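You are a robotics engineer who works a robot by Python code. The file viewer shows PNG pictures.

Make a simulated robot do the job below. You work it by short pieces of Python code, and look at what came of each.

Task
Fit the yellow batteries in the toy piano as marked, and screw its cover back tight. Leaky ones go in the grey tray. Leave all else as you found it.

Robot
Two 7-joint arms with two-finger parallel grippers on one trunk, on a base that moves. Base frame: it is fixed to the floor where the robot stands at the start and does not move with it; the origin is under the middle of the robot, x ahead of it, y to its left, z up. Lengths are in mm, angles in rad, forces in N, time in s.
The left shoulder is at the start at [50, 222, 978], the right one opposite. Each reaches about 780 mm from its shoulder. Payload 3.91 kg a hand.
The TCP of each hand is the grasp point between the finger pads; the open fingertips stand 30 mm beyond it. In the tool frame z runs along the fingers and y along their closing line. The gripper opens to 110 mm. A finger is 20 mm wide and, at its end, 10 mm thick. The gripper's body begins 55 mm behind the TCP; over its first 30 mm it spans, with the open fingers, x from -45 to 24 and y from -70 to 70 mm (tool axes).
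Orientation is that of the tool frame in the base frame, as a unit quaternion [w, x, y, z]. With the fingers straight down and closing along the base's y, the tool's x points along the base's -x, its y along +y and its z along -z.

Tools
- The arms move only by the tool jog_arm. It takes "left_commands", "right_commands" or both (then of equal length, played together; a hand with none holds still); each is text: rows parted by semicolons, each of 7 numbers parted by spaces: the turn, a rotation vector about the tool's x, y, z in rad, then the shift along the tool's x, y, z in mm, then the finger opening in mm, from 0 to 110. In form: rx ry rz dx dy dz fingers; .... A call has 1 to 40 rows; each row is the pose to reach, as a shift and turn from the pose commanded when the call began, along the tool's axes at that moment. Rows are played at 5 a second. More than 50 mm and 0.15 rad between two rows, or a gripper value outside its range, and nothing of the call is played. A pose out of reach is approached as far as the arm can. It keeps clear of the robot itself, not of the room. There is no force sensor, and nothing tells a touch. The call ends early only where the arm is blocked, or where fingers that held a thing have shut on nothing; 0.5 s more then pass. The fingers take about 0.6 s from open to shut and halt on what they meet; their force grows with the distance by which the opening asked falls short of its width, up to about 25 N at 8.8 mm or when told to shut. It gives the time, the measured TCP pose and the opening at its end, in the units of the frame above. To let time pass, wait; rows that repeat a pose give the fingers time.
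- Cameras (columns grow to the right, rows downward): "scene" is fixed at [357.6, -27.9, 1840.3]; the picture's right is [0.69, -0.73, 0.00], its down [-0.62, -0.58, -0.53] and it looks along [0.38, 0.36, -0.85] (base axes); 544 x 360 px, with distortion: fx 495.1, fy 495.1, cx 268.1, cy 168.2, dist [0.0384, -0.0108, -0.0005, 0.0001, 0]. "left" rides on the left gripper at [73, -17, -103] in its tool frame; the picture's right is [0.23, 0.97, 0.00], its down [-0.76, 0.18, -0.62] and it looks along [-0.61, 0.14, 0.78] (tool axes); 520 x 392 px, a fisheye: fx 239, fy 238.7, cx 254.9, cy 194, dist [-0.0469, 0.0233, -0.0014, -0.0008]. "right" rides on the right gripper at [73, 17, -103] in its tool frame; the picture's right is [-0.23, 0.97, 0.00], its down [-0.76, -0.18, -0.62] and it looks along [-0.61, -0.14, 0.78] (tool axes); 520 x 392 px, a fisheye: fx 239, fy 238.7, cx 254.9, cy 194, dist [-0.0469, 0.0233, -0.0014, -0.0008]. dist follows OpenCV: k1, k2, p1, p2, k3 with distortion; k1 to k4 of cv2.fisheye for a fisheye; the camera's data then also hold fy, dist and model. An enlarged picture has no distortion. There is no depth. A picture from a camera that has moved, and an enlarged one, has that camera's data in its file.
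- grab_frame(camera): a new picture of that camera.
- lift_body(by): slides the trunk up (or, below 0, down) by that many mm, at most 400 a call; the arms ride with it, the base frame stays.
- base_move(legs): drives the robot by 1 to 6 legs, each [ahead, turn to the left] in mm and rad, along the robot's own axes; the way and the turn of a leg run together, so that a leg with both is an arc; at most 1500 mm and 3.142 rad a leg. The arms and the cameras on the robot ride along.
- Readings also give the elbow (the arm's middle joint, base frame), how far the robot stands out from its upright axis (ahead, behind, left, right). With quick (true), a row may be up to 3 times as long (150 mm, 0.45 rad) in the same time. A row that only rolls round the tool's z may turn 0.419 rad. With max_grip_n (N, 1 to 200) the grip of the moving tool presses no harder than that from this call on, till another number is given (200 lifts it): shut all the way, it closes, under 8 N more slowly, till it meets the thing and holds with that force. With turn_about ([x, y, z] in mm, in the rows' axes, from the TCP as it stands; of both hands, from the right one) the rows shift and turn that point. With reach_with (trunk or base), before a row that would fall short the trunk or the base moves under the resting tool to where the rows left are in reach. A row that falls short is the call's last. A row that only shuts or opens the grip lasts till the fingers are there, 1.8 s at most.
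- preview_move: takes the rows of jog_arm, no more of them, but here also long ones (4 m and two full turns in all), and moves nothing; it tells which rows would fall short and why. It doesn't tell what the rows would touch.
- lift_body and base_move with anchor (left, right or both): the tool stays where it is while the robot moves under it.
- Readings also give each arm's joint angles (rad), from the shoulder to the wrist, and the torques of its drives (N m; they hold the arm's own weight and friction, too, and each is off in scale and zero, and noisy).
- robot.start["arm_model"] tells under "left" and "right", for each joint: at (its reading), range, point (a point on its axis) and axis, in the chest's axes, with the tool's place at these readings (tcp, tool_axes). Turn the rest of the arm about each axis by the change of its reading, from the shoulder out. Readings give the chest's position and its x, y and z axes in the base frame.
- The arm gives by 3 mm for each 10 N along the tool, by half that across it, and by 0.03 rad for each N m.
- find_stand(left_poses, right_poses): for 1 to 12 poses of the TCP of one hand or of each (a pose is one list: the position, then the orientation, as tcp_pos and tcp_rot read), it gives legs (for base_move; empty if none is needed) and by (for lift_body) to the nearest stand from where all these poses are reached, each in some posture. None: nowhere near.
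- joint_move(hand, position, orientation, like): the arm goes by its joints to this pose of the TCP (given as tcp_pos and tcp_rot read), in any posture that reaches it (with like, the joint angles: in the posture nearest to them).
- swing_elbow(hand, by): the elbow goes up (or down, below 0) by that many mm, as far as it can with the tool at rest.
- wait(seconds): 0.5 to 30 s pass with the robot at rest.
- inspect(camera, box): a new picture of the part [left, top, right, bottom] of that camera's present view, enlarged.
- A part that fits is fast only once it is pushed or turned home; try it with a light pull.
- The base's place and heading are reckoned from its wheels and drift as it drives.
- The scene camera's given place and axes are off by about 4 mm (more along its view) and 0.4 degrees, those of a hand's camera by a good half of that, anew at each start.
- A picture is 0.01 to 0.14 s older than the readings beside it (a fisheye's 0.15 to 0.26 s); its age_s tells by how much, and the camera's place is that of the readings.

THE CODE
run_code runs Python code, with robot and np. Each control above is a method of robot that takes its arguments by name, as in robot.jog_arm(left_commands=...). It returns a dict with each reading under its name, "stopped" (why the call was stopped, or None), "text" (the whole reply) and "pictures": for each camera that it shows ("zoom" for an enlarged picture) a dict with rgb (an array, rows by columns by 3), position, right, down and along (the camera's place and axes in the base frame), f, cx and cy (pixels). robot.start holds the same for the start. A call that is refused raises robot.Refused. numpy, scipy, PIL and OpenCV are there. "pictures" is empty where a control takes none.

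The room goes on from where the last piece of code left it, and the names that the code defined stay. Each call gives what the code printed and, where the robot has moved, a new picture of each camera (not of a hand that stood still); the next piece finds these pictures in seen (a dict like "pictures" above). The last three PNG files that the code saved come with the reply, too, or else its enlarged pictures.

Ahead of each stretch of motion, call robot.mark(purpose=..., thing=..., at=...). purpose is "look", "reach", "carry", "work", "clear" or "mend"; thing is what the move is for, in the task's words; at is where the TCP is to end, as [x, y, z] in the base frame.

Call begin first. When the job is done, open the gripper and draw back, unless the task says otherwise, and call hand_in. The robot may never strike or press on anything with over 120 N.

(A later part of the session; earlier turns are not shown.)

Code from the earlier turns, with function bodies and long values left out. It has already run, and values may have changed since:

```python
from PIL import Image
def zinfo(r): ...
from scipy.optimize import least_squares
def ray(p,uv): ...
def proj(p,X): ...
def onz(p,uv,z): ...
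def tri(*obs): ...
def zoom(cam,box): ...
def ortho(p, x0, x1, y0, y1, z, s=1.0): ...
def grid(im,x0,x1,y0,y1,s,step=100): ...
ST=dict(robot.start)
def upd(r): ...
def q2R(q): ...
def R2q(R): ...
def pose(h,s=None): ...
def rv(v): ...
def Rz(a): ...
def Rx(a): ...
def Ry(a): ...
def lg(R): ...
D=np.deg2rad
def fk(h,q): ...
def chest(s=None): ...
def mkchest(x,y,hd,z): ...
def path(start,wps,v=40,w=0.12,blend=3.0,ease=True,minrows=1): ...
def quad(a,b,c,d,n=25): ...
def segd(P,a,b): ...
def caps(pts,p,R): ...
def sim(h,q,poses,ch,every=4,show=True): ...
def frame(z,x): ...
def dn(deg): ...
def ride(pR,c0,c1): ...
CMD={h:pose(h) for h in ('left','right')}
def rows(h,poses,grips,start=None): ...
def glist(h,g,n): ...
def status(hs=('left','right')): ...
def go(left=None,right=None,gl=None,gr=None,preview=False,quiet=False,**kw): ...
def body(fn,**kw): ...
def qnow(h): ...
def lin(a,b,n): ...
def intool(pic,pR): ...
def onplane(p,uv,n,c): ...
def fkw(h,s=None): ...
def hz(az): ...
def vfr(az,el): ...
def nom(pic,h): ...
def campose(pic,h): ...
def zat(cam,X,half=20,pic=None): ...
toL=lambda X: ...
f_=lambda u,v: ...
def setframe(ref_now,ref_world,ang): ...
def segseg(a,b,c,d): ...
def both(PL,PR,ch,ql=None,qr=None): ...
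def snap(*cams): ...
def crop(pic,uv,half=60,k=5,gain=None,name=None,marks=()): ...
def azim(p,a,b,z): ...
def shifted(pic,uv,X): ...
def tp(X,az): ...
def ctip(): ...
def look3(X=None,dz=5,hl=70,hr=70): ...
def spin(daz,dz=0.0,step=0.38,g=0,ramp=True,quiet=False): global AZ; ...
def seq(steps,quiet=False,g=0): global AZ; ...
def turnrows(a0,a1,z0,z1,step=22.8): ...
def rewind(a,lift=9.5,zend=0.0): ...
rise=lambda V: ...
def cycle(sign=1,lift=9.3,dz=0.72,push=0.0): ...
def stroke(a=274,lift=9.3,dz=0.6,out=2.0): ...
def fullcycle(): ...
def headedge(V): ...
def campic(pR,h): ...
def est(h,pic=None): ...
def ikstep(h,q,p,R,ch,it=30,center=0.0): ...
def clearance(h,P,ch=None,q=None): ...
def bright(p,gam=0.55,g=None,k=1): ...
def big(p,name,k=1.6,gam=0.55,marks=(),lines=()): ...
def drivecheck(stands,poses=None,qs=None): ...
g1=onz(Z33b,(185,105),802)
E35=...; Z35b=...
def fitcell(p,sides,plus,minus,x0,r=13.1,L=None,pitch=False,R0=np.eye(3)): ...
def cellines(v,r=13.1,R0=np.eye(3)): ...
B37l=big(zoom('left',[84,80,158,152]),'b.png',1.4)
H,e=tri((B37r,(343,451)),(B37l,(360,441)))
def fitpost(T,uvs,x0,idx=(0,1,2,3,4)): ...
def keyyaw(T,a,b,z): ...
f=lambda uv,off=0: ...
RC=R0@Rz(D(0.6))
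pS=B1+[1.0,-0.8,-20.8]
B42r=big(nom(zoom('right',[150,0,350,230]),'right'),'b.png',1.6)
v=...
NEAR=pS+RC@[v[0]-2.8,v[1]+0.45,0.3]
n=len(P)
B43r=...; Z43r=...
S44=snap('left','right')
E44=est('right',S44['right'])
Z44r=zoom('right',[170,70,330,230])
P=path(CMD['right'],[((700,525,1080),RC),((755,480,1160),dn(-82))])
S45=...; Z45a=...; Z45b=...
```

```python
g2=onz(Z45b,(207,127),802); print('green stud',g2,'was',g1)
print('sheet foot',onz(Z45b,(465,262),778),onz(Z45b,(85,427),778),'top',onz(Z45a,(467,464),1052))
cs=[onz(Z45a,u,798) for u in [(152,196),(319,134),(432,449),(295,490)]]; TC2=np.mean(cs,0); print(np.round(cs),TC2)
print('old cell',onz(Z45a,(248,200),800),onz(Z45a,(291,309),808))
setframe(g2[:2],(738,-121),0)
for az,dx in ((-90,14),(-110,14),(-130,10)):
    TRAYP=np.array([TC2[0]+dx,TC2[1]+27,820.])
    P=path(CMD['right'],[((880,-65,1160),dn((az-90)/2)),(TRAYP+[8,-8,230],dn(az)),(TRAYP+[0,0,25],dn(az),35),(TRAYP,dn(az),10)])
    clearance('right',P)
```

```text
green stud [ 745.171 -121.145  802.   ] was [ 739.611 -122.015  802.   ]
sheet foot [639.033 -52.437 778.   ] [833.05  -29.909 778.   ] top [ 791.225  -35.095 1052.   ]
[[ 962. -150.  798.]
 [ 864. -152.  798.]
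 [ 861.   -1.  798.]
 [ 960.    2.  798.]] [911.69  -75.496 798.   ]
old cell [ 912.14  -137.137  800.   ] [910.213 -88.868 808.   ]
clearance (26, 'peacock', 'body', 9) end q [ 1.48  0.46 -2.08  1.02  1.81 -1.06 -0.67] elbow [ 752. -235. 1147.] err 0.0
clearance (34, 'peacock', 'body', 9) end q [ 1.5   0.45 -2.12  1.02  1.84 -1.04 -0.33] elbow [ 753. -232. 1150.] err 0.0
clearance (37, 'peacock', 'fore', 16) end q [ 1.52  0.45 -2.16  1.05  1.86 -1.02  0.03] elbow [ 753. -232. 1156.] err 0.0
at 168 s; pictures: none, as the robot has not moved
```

```python
az=-102; TRAYP=np.array([TC2[0]+7,TC2[1]+25,820.5])
CMD['right']=(est('right',S45['right'])[0],CMD['right'][1])
P=path(CMD['right'],[((885,-68,1160),dn(-97)),(TRAYP+[14,-10,230],dn(az)),(TRAYP+[0,0,25],dn(az),35),(TRAYP,dn(az),10)])
if clearance('right',P)>15 and go(right=P,preview=True):
    robot.mark(purpose="carry",thing="leaky battery",at=TRAYP.tolist())
    r=go(right=P)
    S46=snap('right'); E46=est('right',S46['right']); print(E46[0])
    Z46r=zoom('right',[170,70,330,230])
# second yellow cell, from the pictures of the first trip
Tb=nom(Z35b,'right'); v2=fitcell(Tb,[(212,292),(250,362),(263,266),(298,350)],[(225,283),(245,275)],[(268,375),(285,370)],[7,-67,101],L=47)
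C2=E35[0]+E35[1]@(v2[:3]-[3.2,-0.45,0])+(g2-g1); print(C2)
```

```text
clearance (26, 'peacock', 'body', 9) end q [ 1.5   0.48 -2.11  1.08  1.81 -1.04 -0.43] elbow [ 753. -239. 1152.] err 0.0
18 rows: every row is in reach
right tcp [919.  -52.3 821. ] cmd-meas [-0.31   1.804 -0.5  ] rot [-0.002 -0.004  0.003] grip 24.5 
   q [1.497, 0.487, -2.098, 1.086, 1.796, -1.047, -0.426] elb [752.4, -244.5, 1150.7] 
   tq [14.02, 0.52, 4.37, -0.78, 0.07, 0.13, -0.15]
t 172.1 base [331.4, -41.1, 0.374] chest [327.9, -37.8, 1181.5] stopped None
[917.308 -52.09  821.569]
centre [  7.47  -68.658 102.614] yaw -1.47 pitch 0.00 L 47.0 rms 0.28
[ 866.847 -368.548  797.637]
at 172 s; pictures: scene, right, 352_zoom.png
```

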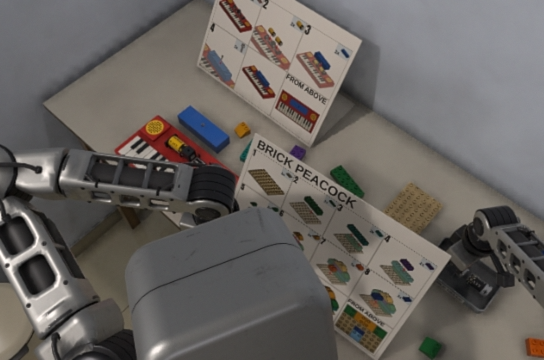

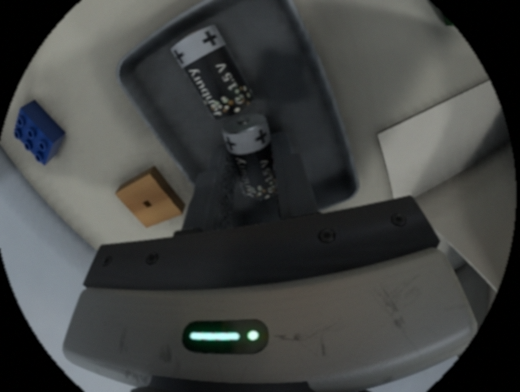

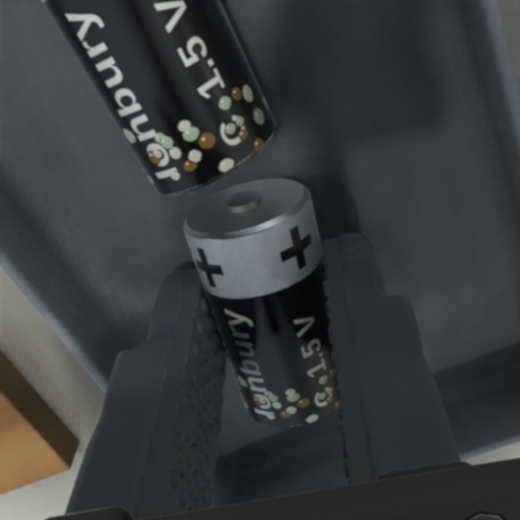

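```python
R2=dn(110.7)
tilt=Rx(D(10)); 
R2t=R2@tilt if (R2@tilt)[0,2]>0 else R2@tilt.T
print(R2t[:,2])
C2c=np.array([C2[0],C2[1],798.5]); PRE2=(C2c-R2t@[0,0,95],R2t)
T0=CMD['right'][0].copy()
P=[CMD['right']]
P+=path(P[-1],[(T0+[0,-2,50],dn(az),22),((880,-140,905),dn(az-22)),((825,-250,915),dn(175)),((835,-350,905),dn(128)@(R2.T@R2t)),PRE2],blend=2.5,w=0.135)
if clearance('right',P)>15 and go(right=P,preview=True):
    robot.mark(purpose="reach",thing="yellow battery",at=(C2c+[0,0,21]).tolist())
    r=go(right=P,gr=[37]*5+[42])
    S47=snap('right'); E47=est('right',S47['right']); print(E47[0],lg(E47[1]@R2t.T))
    Z47a=zat('right',C2c,45,S47['right']); B47=big(nom(Z47a,'right'),'a.png',1.6); Image.fromarray(zoom('scene',[430,230,520,320])['rgb']).save('b.png')
```

```text
[ 0.162  0.061 -0.985]
clearance (14, 'tv', 'body', 24) end q [ 2.01  1.62 -2.33  1.73  1.47 -1.08  1.73] elbow [ 572. -501. 1169.] err 0.0
at 172 s; pictures: none, as the robot has not moved
```

```python
def caps(pts,p,R):
    T=lambda x:p+R@np.array(x,float)
    return [('upper',pts[1],pts[3],65),('fore',pts[3],pts[5],55),('wrist',pts[5],T([0,0,-100]),55),('body',T([-10,-42,-80]),T([-10,42,-80]),42),
            ('cam',T([78,-25,-110]),T([78,25,-110]),30),('fing',T([0,0,-40]),T([0,0,5]),35)]
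if clearance('right',P)>15 and go(right=P,preview=True):
    robot.mark(purpose="reach",thing="yellow battery",at=(C2c+[0,0,21]).tolist())
    r=go(right=P,gr=[37]*5+[42])
    S47=snap('right'); E47=est('right',S47['right']); print(E47[0],lg(E47[1]@R2t.T))
    Z47a=zat('right',C2c,45,S47['right']); B47=big(nom(Z47a,'right'),'a.png',1.6); Image.fromarray(zoom('scene',[430,230,520,320])['rgb']).save('b.png')
```

```text
clearance (31, 'tv', 'body', 24) end q [ 2.01  1.62 -2.33  1.73  1.47 -1.08  1.73] elbow [ 572. -501. 1169.] err 0.0
25 rows: every row is in reach
right tcp [ 850.5 -374.1  891.7] cmd-meas [ 0.915 -0.279  0.357] rot [-0.002 -0.002  0.003] grip 42.3 
   q [1.724, 1.616, -2.054, 1.735, 1.482, -1.075, 1.731] elb [570.2, -502.5, 1172.2] 
   tq [4.77, -2.12, 5.74, 0.27, 0.06, 0.17, -0.06]
t 177.6 base [331.4, -41.1, 0.374] chest [327.9, -37.8, 1181.4] stopped None
[ 849.227 -375.289  892.243] [ 0.002  0.003 -0.004]
at 178 s; pictures: scene, right, a.png, b.png
```

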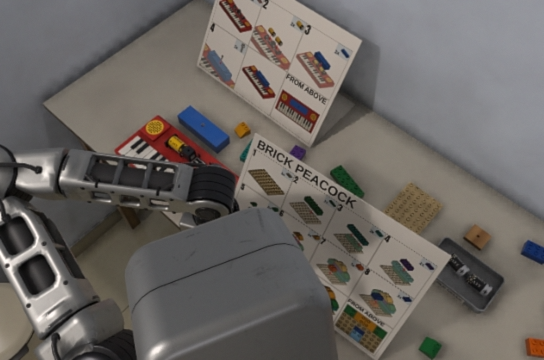

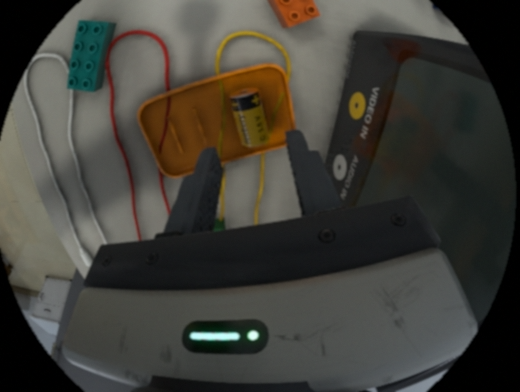

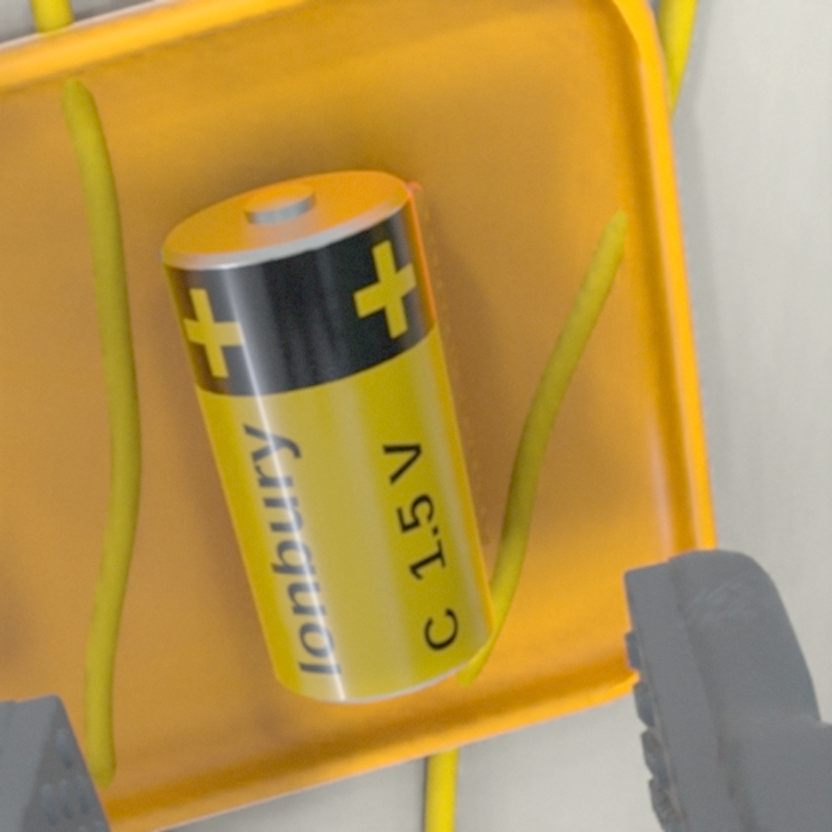

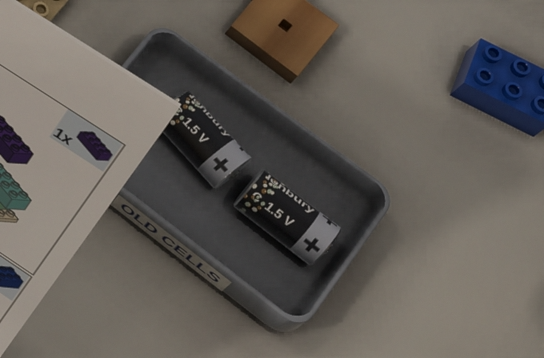

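```python
v=fitcell(B47,[(163,262),(197,390),(274,672),(412,197),(438,325),(495,620)],[(210,269),(270,258),(345,235),(250,192),(340,172)],[(320,699),(365,702),(440,679)],[4,-4,95],L=47)
pr,Rr_=E47; print('cell',pr+Rr_@v[:3], 'tv foot',onz(S47['right'],(354,32),779),onz(S47['right'],(325,155),779))
cw=pr+Rr_@(v[:3]-[3.0,-0.45,0])
Rg=R2@Rz(v[3]+D(0.3))@rv(lg(R2.T@R2t)*0.5)
G2=(cw-Rg@[0,0,23.0],Rg); print(G2[0])
CMD['right']=(pr,CMD['right'][1])
P=path(CMD['right'],[(G2[0]-Rg@[0,0,32],Rg,22),(G2[0],Rg,14)],blend=2); n=len(P)
if clearance('right',P)>5 and 795<cw[2]<802:
    r=go(right=P+[P[-1]],gr=[38]*n+[0])
    S48=snap('right'); E48=est('right',S48['right']); print(E48[0])
    Z48r=zoom('right',[170,70,330,230]); Image.fromarray(np.hstack([bright(Z46r),bright(Z48r)])).save('a.png')
```

```text
centre [ 3.005 -3.745 96.774] yaw 0.73 pitch 0.00 L 47.0 rms 0.23
cell [ 860.209 -367.66   796.278] tv foot [ 953.771 -267.58   779.   ] [ 952.578 -410.232  779.   ]
[ 859.786 -370.99   819.258]
clearance (15, 'tv', 'body', 6) end q [ 1.57  1.4  -2.17  1.53  1.58 -0.89  1.73] elbow [ 625. -472. 1170.] err 0.0
right tcp [ 859.5 -372.5  818.9] cmd-meas [0.286 1.51  0.358] rot [ 0.002 -0.002  0.004] grip 24.4 
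   q [1.541, 1.401, -2.133, 1.525, 1.58, -0.897, 1.733] elb [626.2, -471.8, 1168.2] 
   tq [6.95, 0.67, 4.69, -0.12, 0.05, 0.12, -0.18]
t 179.8 base [331.4, -41.1, 0.374] chest [327.8, -37.7, 1181.4] stopped None
[ 859.325 -372.53   819.753]
at 180 s; pictures: scene, right, a.png
```

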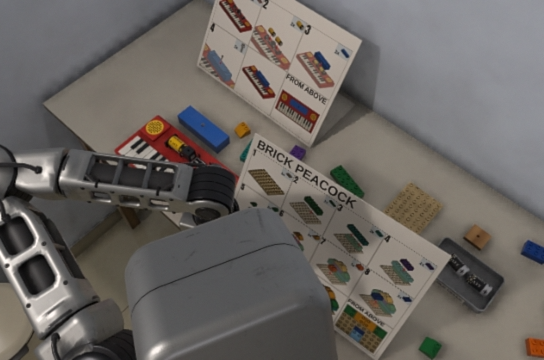

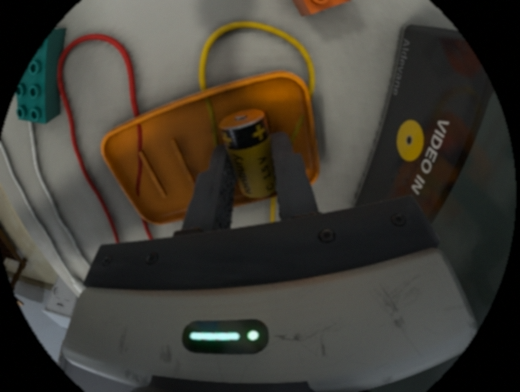

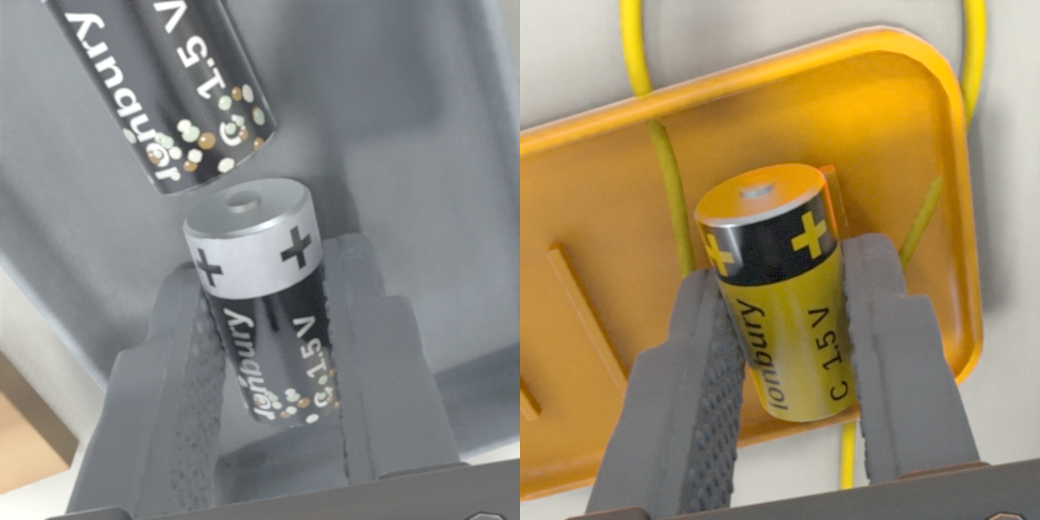

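```python
robot.mark(purpose="carry",thing="yellow battery",at=[688,535,844])
TRAV=(np.array([767,-5,1160.]),dn(-90))
P=path(CMD['right'],[(G2[0]-Rg@[0,0,38],Rg,18),((805,-340,940),dn(135)),((775,-270,1090),dn(190)),((768,-150,1160),dn(235)),TRAV],w=0.135)
if clearance('right',P)>5 and go(right=P,preview=True):
    r=go(right=P)
    if drivecheck([(328,-38,h) for h in (30,45,60,75,92)]+[(328,y,90) for y in (100,250,385)]+[(328,395,h) for h in (75,60,45,30,22)])>30 and ST['right_grip_width']>22:
        r=body(robot.base_move,legs=[[0,D(69.5)],[415,0],[0,D(-61)]])
        status()
        S49=snap('left','right'); ST49=dict(ST)
        B49r=big(zat('right',H,38,S49['right']),'a.png',1.4); B49l=big(zat('left',H,38,S49['left']),'b.png',1.4)
```

```text
clearance (16, 'tv', 'body', 0) end q [ 1.98  0.61 -1.55  1.7   1.95 -1.77 -0.07] elbow [ 730. -284. 1284.] err 0.0
26 rows: every row is in reach
right tcp [ 768.6   -6.  1161. ] cmd-meas [-1.6  1.  -1. ] rot [0.003 0.003 0.008] grip 24.5 
   q [1.963, 0.607, -1.524, 1.691, 1.927, -1.796, -0.056] elb [732.6, -284.2, 1283.2] 
   tq [11.16, -0.91, 5.53, -1.17, 0.02, 0.1, 0.0]
t 185.5 base [331.4, -41.1, 0.374] chest [328.0, -37.8, 1181.6] stopped None
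drive [(57, 'wall', 'left', 'upper', (328, 395, 22)), (61, 'wall', 'left', 'upper', (328, 395, 30)), (74, 'peacock', 'right', 'fing', (328, -38, 30))]
left tcp [ 473.5  706.  1053.4] cmd-meas [ 0.108 -1.445  0.37 ] rot [0.    0.004 0.005] grip 31.6 
   q [2.103, 1.033, -1.883, 2.368, 1.862, -1.484, 1.382] elb [244.2, 890.6, 1261.8] 
   tq [7.74, -2.45, 4.63, -1.14, 0.07, 0.04, 0.03]
right tcp [ 747.   487.4 1161.4] cmd-meas [-2.25  -1.118 -2.072] rot [0.002 0.003 0.009] grip 24.5 
   q [1.981, 0.607, -1.545, 1.688, 1.939, -1.784, -0.061] elb [753.5, 207.9, 1282.9] 
   tq [11.19, -1.05, 5.39, -1.65, 0.06, -0.02, -0.08]
t 193.8 base [315.9, 381.9, 0.538] chest [316.8, 383.0, 1180.9] stopped None
at 194 s; pictures: scene, right, left, a.png, b.png
```

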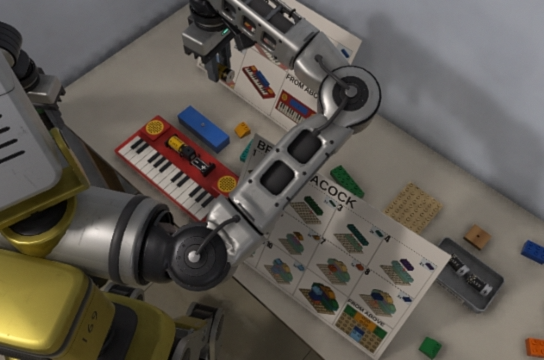

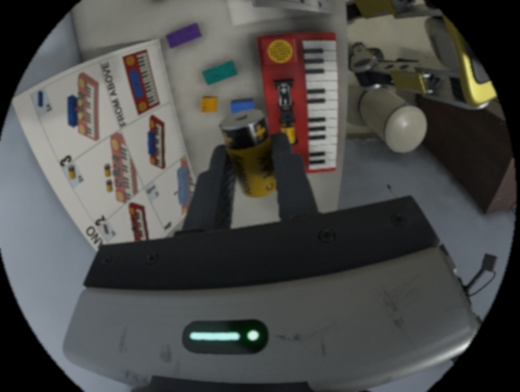

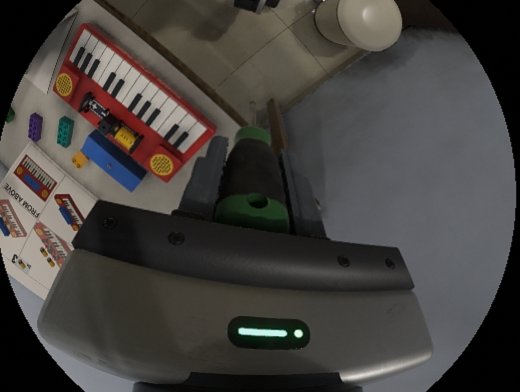

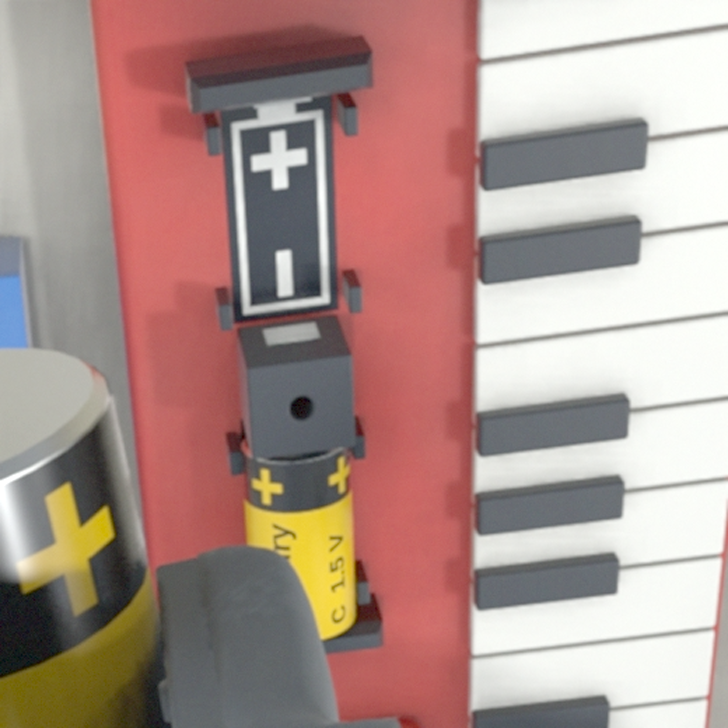

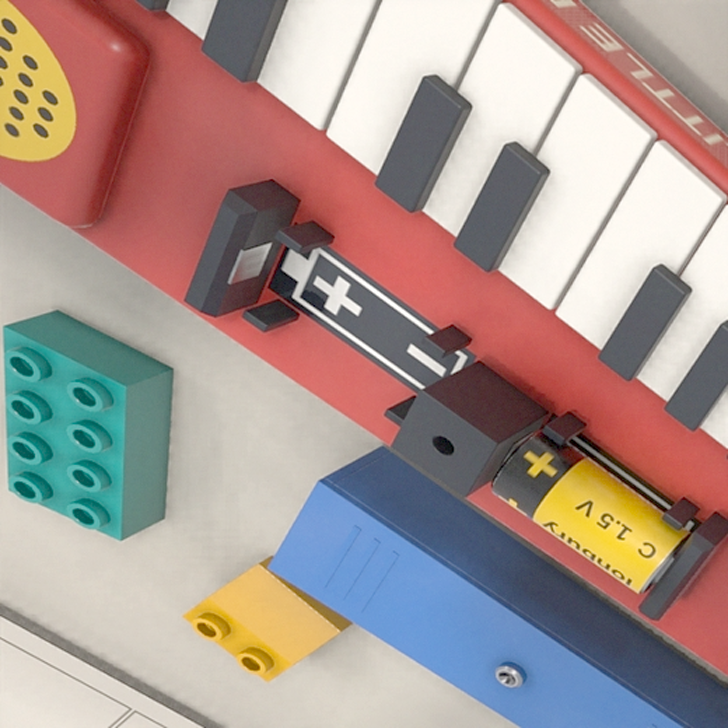

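```python
H,e=tri((B49r,(301,407)),(B49l,(443,445))); print('hole',H,e)
aa=[azim(B49r,(479,61),(470,657),812),azim(B49l,(326,133),(556,311),812),azim(B49r,(237,125),(247,313),809)]; print(aa); azp=np.mean(aa)
st_now=onz(B49l,(211,626),802); st_old=onz(B37l,(86,687),802); print('orange stud',st_now,st_old)
setframe(np.array([682.6,568.8])+(st_now-st_old)[:2],(701,572),D(1.0))
RC=dn(azp-180)
HOV=H+RC@[31.0,0,0]; HOV[2]=879
r=upd(robot.swing_elbow(hand='right',by=75)); status(['right'])
CMD['right']=(est('right')[0],CMD['right'][1])
P=path(CMD['right'],[(HOV+[12,-8,200],RC),(HOV+[0,0,40],RC),(HOV,RC,18)])
c=clearance('right',P+[(HOV-[0,0,40],RC)])
if c>15 and go(right=P,preview=True):
    r=go(right=P)
    S50=snap('left','right'); E50=est('right',S50['right']); print(E50[0],lg(E50[1]@RC.T))
    Z50r=zoom('right',[170,70,330,230]); B50r=big(nom(Z50r,'right'),'b.png',1.6)
    B50l=big(zat('left',H+[0,-25,-5],30,S50['left']),'c.png')
```

```text
hole [690.555 571.427 834.662] [1.98, 1.98]
[np.float64(93.26900093390744), np.float64(93.80806600874772), np.float64(92.93706792095163)]
orange stud [849.791 540.728 802.   ] [851.183 539.191 802.   ]
right tcp [ 746.9  487.1 1161.8] cmd-meas [-2.15  -0.818 -2.472] rot [0.002 0.003 0.009] grip 24.5 
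   q [2.328, 0.545, -2.011, 1.688, 2.192, -1.515, -0.206] elb [716.8, 201.0, 1354.4] 
   tq [9.74, -0.84, 5.28, -2.77, 0.02, -0.03, -0.13]
t 194.9 base [315.9, 381.9, 0.536] chest [316.6, 382.8, 1180.9] stopped None
clearance (40, 'peacock', 'fore', 12) end q [ 1.76  0.18 -2.35  1.69  1.72 -0.82  0.28] elbow [ 745.  334. 1224.] err 0.0
12 rows: every row is in reach
right tcp [693.7 540.5 877.3] cmd-meas [-1.34 -0.02  1.7 ] rot [-0.     0.006  0.013] grip 24.5 
   q [1.778, 0.278, -2.208, 1.752, 1.684, -0.972, 0.295] elb [755.0, 305.7, 1228.9] 
   tq [11.83, 0.21, 4.66, -0.99, 0.04, 0.1, -0.1]
t 197.8 base [315.9, 381.9, 0.536] chest [316.9, 382.7, 1180.7] stopped None
[693.194 540.301 878.273] [ 0.    -0.005 -0.012]
at 198 s; pictures: scene, right, b.png, c.png
```

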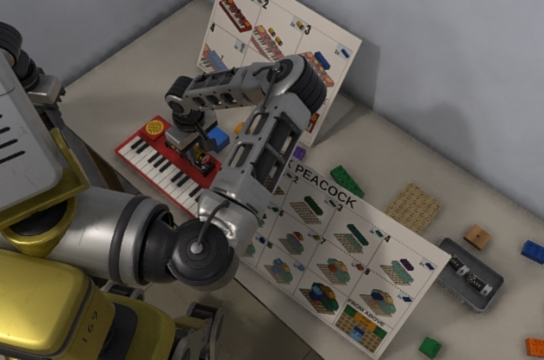

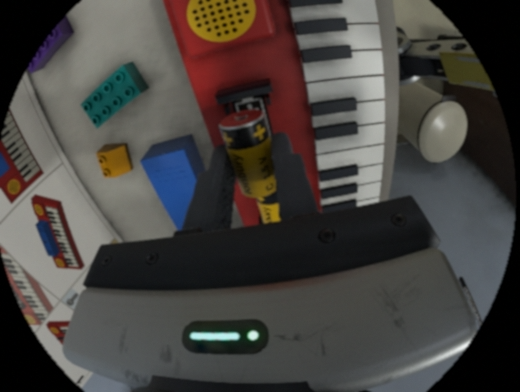

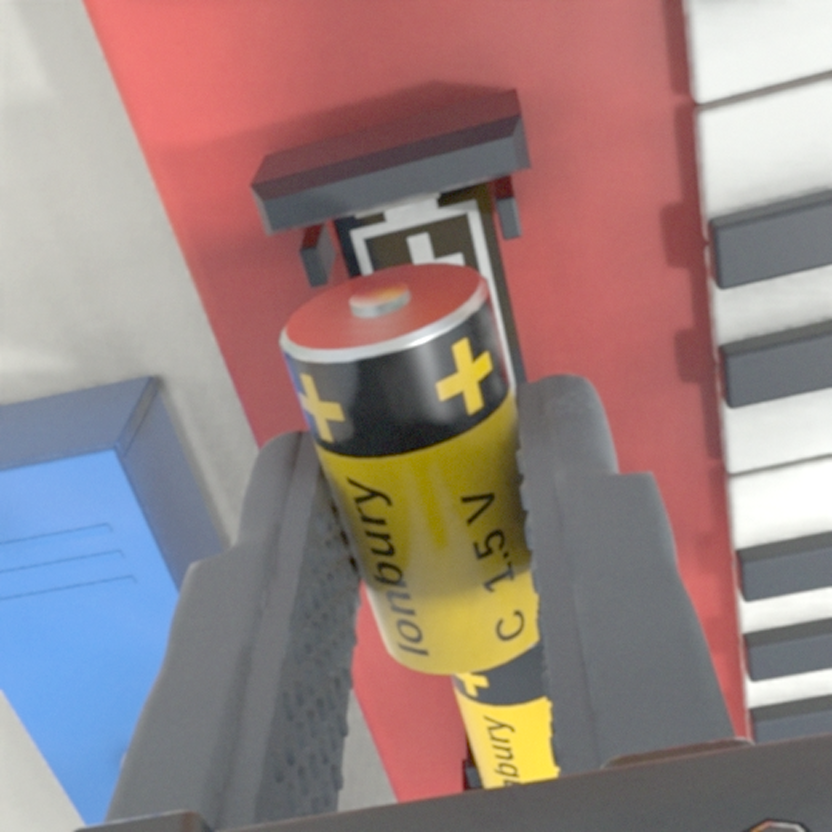

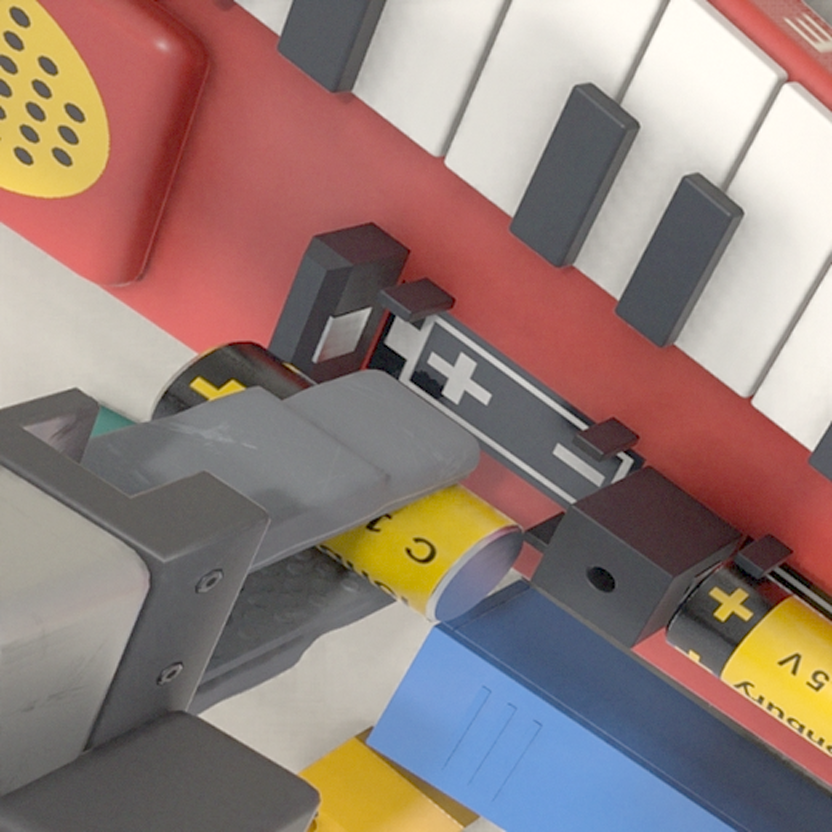

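```python
WM=np.array([[0,-18.65,0],[0,18.65,0],[-6,-18.65,3],[-6,18.65,3],[0,-18.65,17],[0,18.65,17]])
def fitm(T,M,uvs,x0):
    fn=lambda v:np.concatenate([proj(T,v[:3]+Rz(v[3])@m)-uv for m,uv in zip(M,uvs)])
    s=least_squares(fn,list(x0)+[0]); print('fit',s.x[:3],'yaw %.2f rms %.2f'%(np.degrees(s.x[3]),np.sqrt(np.mean(s.fun**2)))); return s.x
wref=fitm(B43r,WM,[(212,300),(532,217),(235,355),(543,276),(231,256),(524,179)],[35,0,18])
wnow=fitm(B50r,WM,[(250,186),(521,115),(270,235),(530,166),(265,156),(516,88)],[35,0,50])
keyyaw(B43r,(735,200),(765,598),wref[2]+14); keyyaw(B50r,(695,107),(726,475),wnow[2]+14)
vo=fitcell(B43r,[(292,365),(320,455),(497,312),(516,402)],[(345,384),(400,375),(460,351)],[(440,676),(470,684),(515,672)],[3,0,22],L=47)
vn=fitcell(B50r,[(280,343),(314,440),(381,640),(488,285),(513,388)],[(330,363),(390,353),(450,330),(350,278),(430,263)],[(420,672),(460,673),(505,662)],[5,0,21],L=47)
print('shift in tool',(wnow[:3]-wref[:3])-(vn[:3]-vo[:3]))
u=-RC[:,0]; w=-RC[:,1]; Hl=H; Bl=shifted(B50l,(600,578),Hl)
dy=wnow[1]-wref[1]
for nm,uv,off in [('minus face',(478,576),dy),('post edge',(566,508),-11.75),('post edge far',(531,582),11.75),('plate top',(323,340),0),('plus rim',(198,390),dy)]:
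    X=f(uv,off); print(nm,'along %.2f z %.2f'%(X@u,X[2]))
```

```text
fit [36.74  -0.073 15.067] yaw -1.12 rms 4.51
fit [40.465  1.242 46.755] yaw -0.67 rms 3.20
keys [30.041 42.46  29.067] [-29.65   43.463  29.067] len 59.7 yaw -0.96
keys [33.548 43.859 60.755] [-26.062  44.318  60.755] len 59.6 yaw -0.44
centre [ 1.178 -0.134 25.338] yaw -1.88 pitch 0.00 L 47.0 rms 0.32
centre [ 5.807 -0.565 21.859] yaw -0.14 pitch 0.00 L 47.0 rms 0.31
shift in tool [-0.903  1.747 35.167]
minus face along -11.67 z 20.08
post edge along -10.20 z 1.82
post edge far along -10.03 z 0.21
plate top along -61.99 z -11.95
plus rim along -60.71 z 20.60
at 198 s; pictures: none, as the robot has not moved
```

```python
p0,R0=CMD['right']; RC=R0@Rz(D(-0.2))
B0=p0+R0@[-0.2,1.0,0]
P=[(B0+[0,0,-z],RC) for z in (3,8,13,17)]
r=go(right=P)
S51=snap('left','right'); E51=est('right',S51['right']); print(E51[0],lg(E51[1]@RC.T))
Z51r=zoom('right',[170,70,330,230]); B51r=big(nom(Z51r,'right'),'b.png',1.6)
B51l=big(zat('left',H+[0,-25,-5],30,S51['left']),'c.png')
```

```text
right tcp [693.6 541.2 860.1] cmd-meas [-2.25  -0.579  1.9  ] rot [-0.003  0.006  0.007] grip 24.5 
   q [1.737, 0.262, -2.224, 1.724, 1.653, -0.951, 0.295] elb [754.3, 311.9, 1215.6] 
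   tq [12.15, 0.86, 4.64, -0.6, 0.12, -0.05, -0.15]
t 199.0 base [315.9, 381.9, 0.536] chest [317.0, 382.8, 1180.7] stopped None
[693.619 540.651 860.979] [ 0.001 -0.005 -0.007]
at 199 s; pictures: scene, right, b.png, c.png
```

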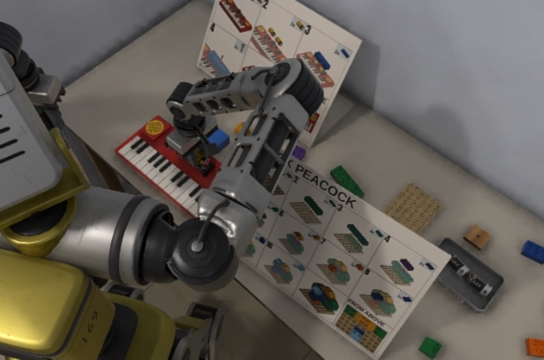

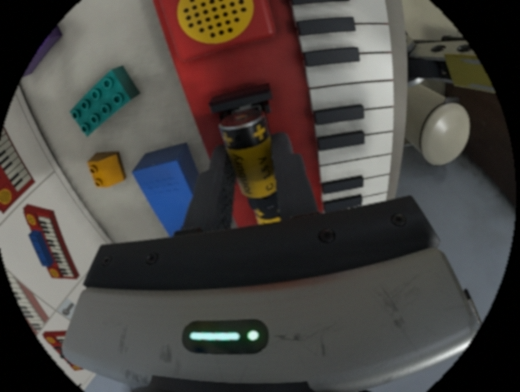

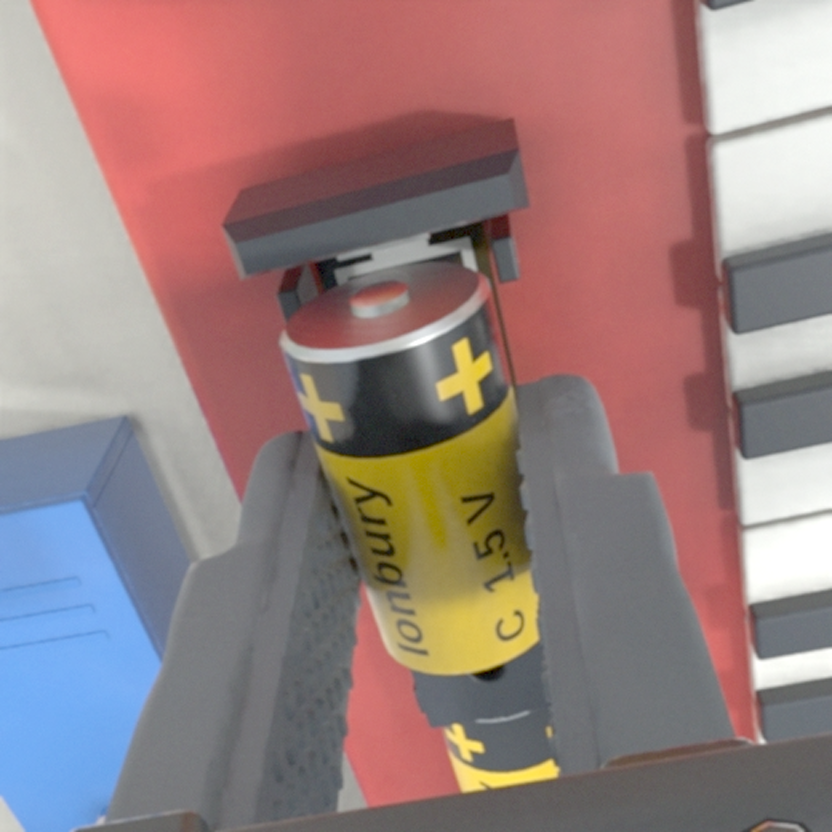

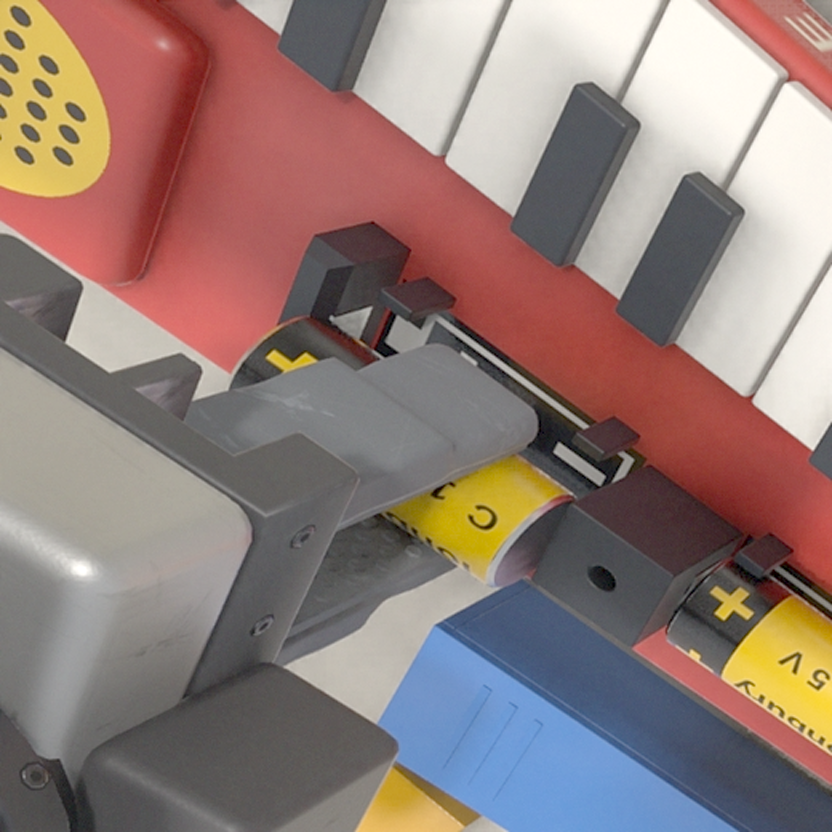

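```python
wnow=fitm(B51r,WM,[(222,225),(518,148),(243,277),(528,204),(240,190),(512,118)],[38,0,32])
keyyaw(B51r,(709,137),(742,528),wnow[2]+14)
ycell=lambda w_,x:w_[1]+(x-w_[0])*np.tan(w_[3])
dy=ycell(wnow,5.8)-ycell(wref,2)+0.2; print('dy',dy)
p0,R0=CMD['right']; B1=p0+R0@[-0.3,np.clip(dy,-1,1),0]
robot.mark(purpose="work",thing="yellow battery",at=(B1+[0,0,-18]).tolist())
P=[(B1+[0,0,-z],RC) for z in (3,7,11,14.5,17.5,20.5,22.5,24)]
r=go(right=P)
S52=snap('left','right'); E52=est('right',S52['right']); print(E52[0],lg(E52[1]@RC.T))
Z52r=zoom('right',[170,70,330,230]); B52r=big(nom(Z52r,'right'),'b.png',1.6)
B52l=big(zat('left',H+[0,-25,-5],30,S52['left']),'c.png')
```

```text
fit [40.368 -0.101 30.771] yaw -0.62 rms 3.56
keys [33.483 42.698 44.771] [-26.807  43.558  44.771] len 60.3 yaw -0.82
dy -0.1342710708895426
right tcp [694.3 542.  842.1] cmd-meas [-2.835 -1.071 -4.1  ] rot [0.003 0.003 0.005] grip 24.5 
   q [1.648, 0.272, -2.185, 1.684, 1.58, -0.979, 0.297] elb [756.6, 313.9, 1195.6] 
   tq [8.37, 0.11, 3.13, -2.17, -0.81, 1.21, -0.04]
t 200.8 base [316.0, 381.9, 0.536] chest [316.2, 383.0, 1182.0] stopped None
[692.949 540.896 842.918] [-0.004 -0.003 -0.006]
at 201 s; pictures: scene, right, b.png, c.png
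```

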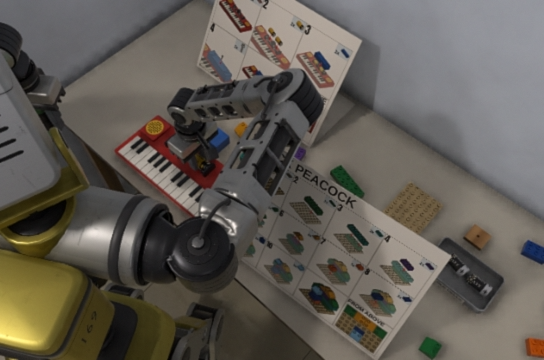

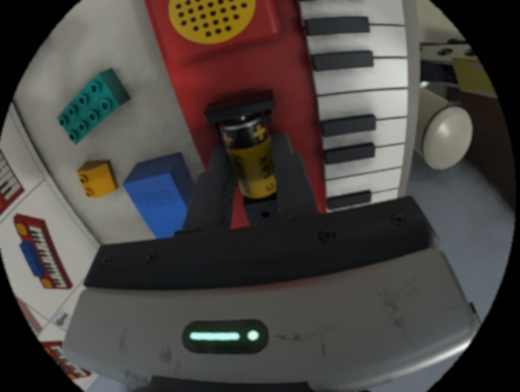

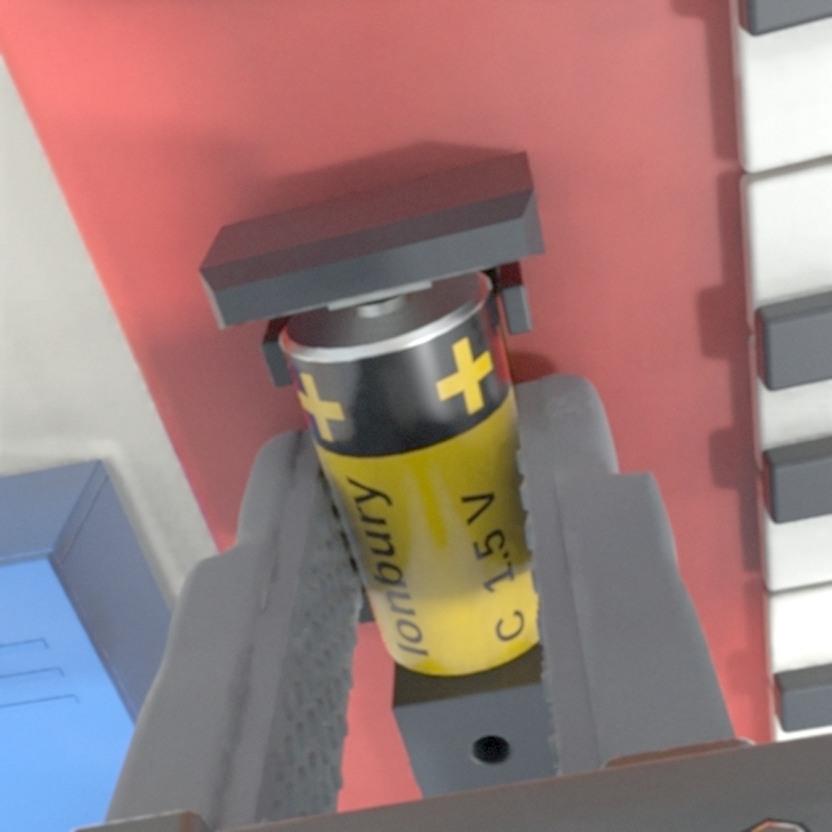

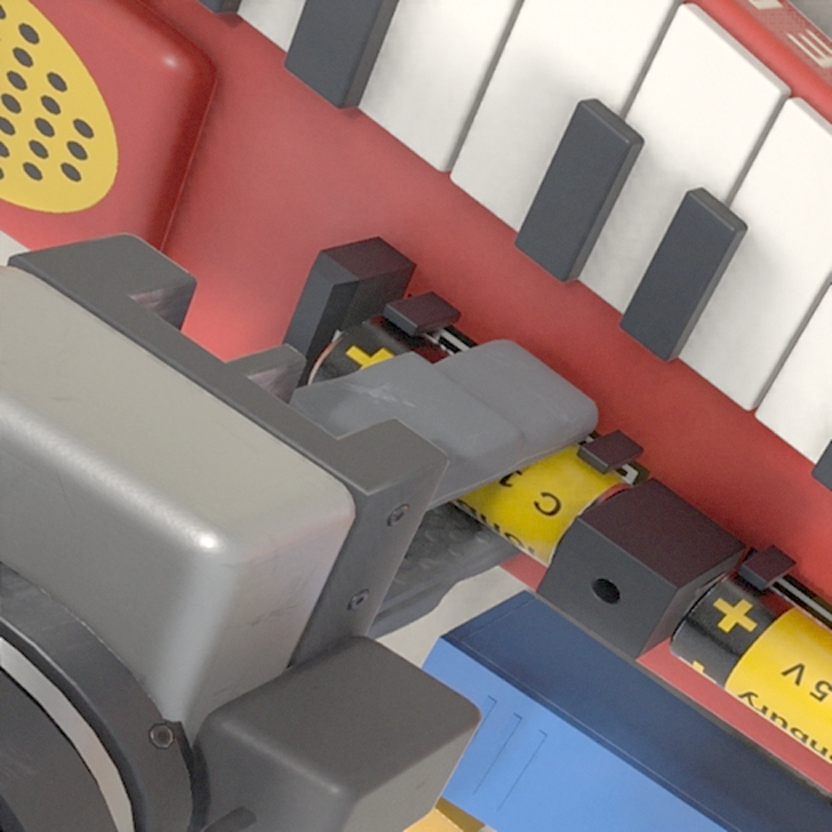

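```python
Zs0=zoom("scene",[110,110,240,240])
P=[(B1+[0,0.3,-z],RC) for z in (21,18,16.7,15.5)]
r=go(right=P)
S53=snap('left','right'); E53=est('right',S53['right']); print(E53[0],lg(E53[1]@RC.T))
Z53r=zoom('right',[170,70,330,230]); B53r=big(nom(Z53r,'right'),'b.png',1.6)
Zs1=zoom("scene",[110,110,240,240]); Image.fromarray(np.vstack([Zs1['rgb'],np.clip(np.abs(Zs1['rgb'].astype(int)-Zs0['rgb'])*4,0,255).astype(np.uint8)])).save('a.png')
B53c=big(zat('left',np.array([780,612,805.]),40,S53['left']),'c.png')
```

```text
right tcp [694.  541.7 842.1] cmd-meas [-2.535 -0.471  4.4  ] rot [0.003 0.003 0.005] grip 24.5 
   q [1.649, 0.274, -2.182, 1.686, 1.58, -0.981, 0.297] elb [756.6, 313.9, 1195.6] 
   tq [14.5, -0.87, 6.33, -0.22, -0.04, 0.26, -0.03]
t 202.0 base [316.0, 382.0, 0.536] chest [317.0, 382.9, 1183.0] stopped None
[693.279 541.235 842.992] [-0.003 -0.004 -0.005]
at 202 s; pictures: scene, b.png, a.png, c.png
```

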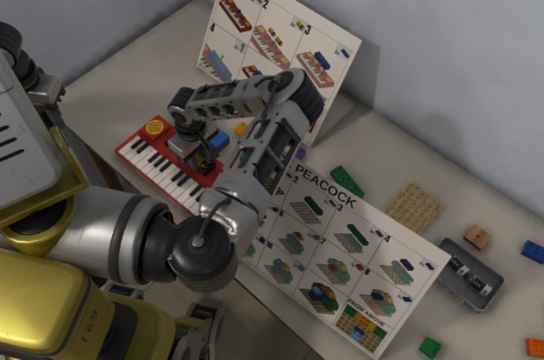

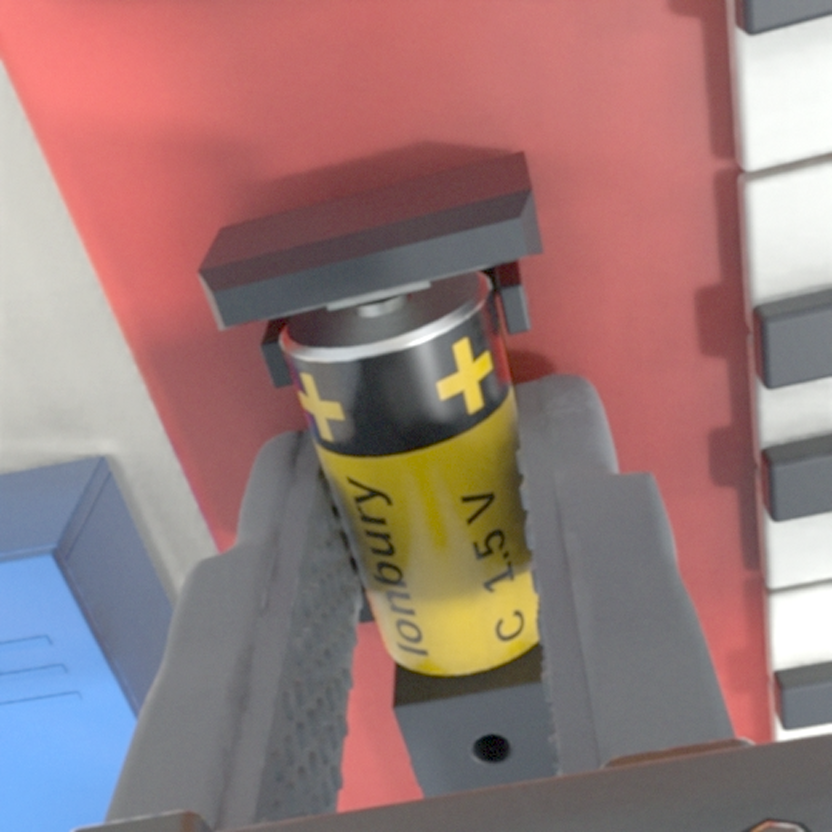

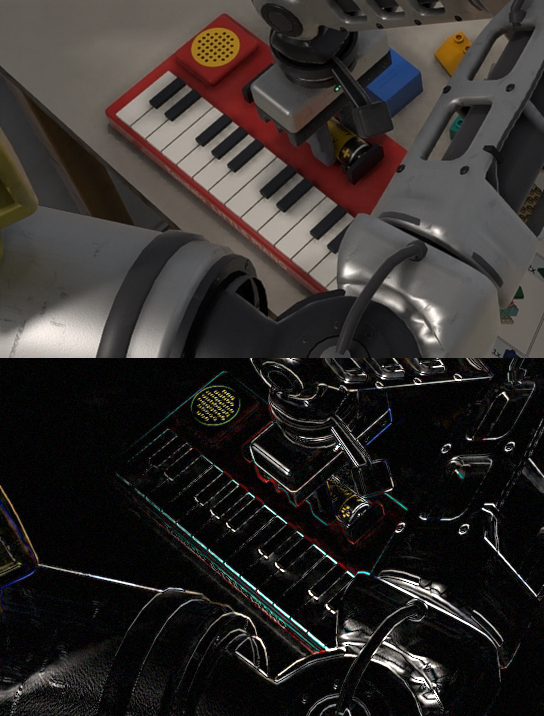

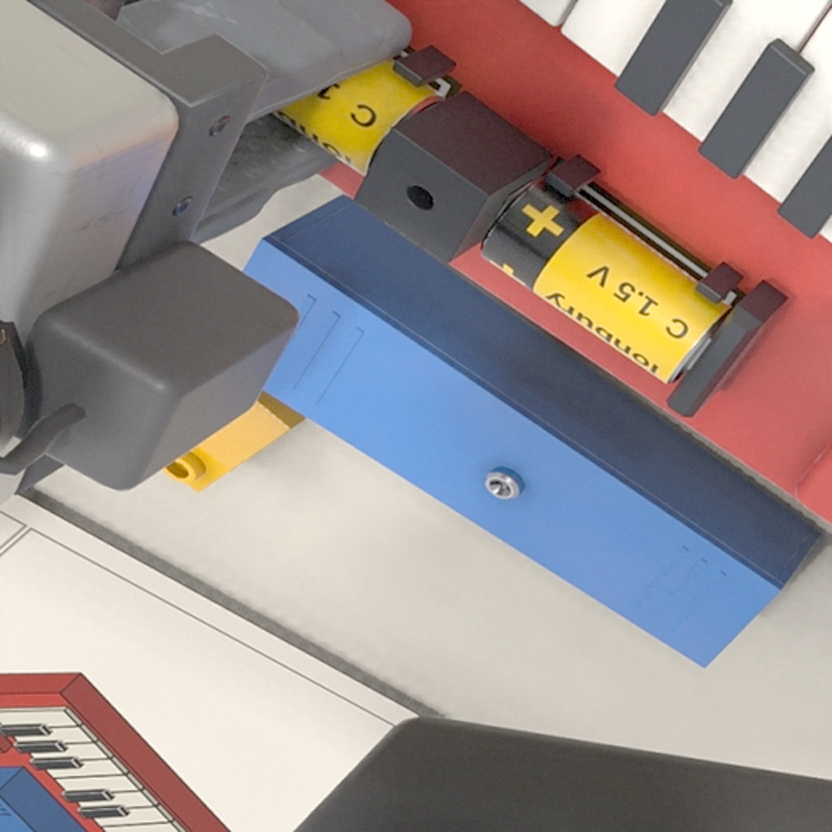

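```python
Bc=shifted(B53c,(419,196),H)
zt=H[2]-27.5+0.5
CP=onz(Bc,(503,486),zt+3); aC=azim(Bc,(263,238),(782,590),zt); print(CP,aC)
pS=B1+[0,0.3,-18]
RCv=dn(aC-180)
PRE=np.array([CP[0],CP[1],885.])
P=[(pS,RC)]+path((pS,RC),[(pS+[0,0,42],RC,20),(PRE+[-45,-35,8],RCv,28),(PRE,RCv,28)],blend=2.5)
c=clearance('right',P+[(PRE-[0,0,66],RCv)])
if c>15 and go(right=P,preview=True):
    robot.mark(purpose="reach",thing="battery cover",at=(PRE-[0,0,66]).tolist())
    r=go(right=P,gr=[42,42,42,46,52,59])
    S54=snap('left','right'); E54=est('right',S54['right']); print(E54[0],lg(E54[1]@RCv.T))
    B54r=big(nom(zat('right',CP,85,S54['right']),'right'),'a.png',1.6)
    B54l=big(zat('left',H+[0,0,-10],36,S54['left']),'b.png')
    B54h=big(zat('right',H+[0,10,-10],55,S54['right']),'c.png')
```

```text
[777.633 619.086 810.662] 91.48503082351792
clearance (19, 'peacock', 'fore', 10) end q [ 1.47  0.06 -2.09  1.    1.78 -1.08 -0.14] elbow [ 728.  368. 1142.] err 0.0
10 rows: every row is in reach
right tcp [777.9 620.7 881.2] cmd-meas [-0.267 -1.614  3.8  ] rot [0.003 0.003 0.003] grip 59.5 
   q [1.597, 0.12, -2.033, 1.131, 1.801, -1.173, -0.098] elb [738.8, 357.8, 1179.8] 
   tq [14.65, 0.11, 4.4, -0.81, -0.01, 0.07, -0.08]
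t 204.4 base [315.9, 381.9, 0.536] chest [315.9, 382.3, 1181.2] stopped None
[777.86  619.622 882.042] [-0.002 -0.002 -0.004]
at 204 s; pictures: scene, right, a.png, b.png, c.png
```

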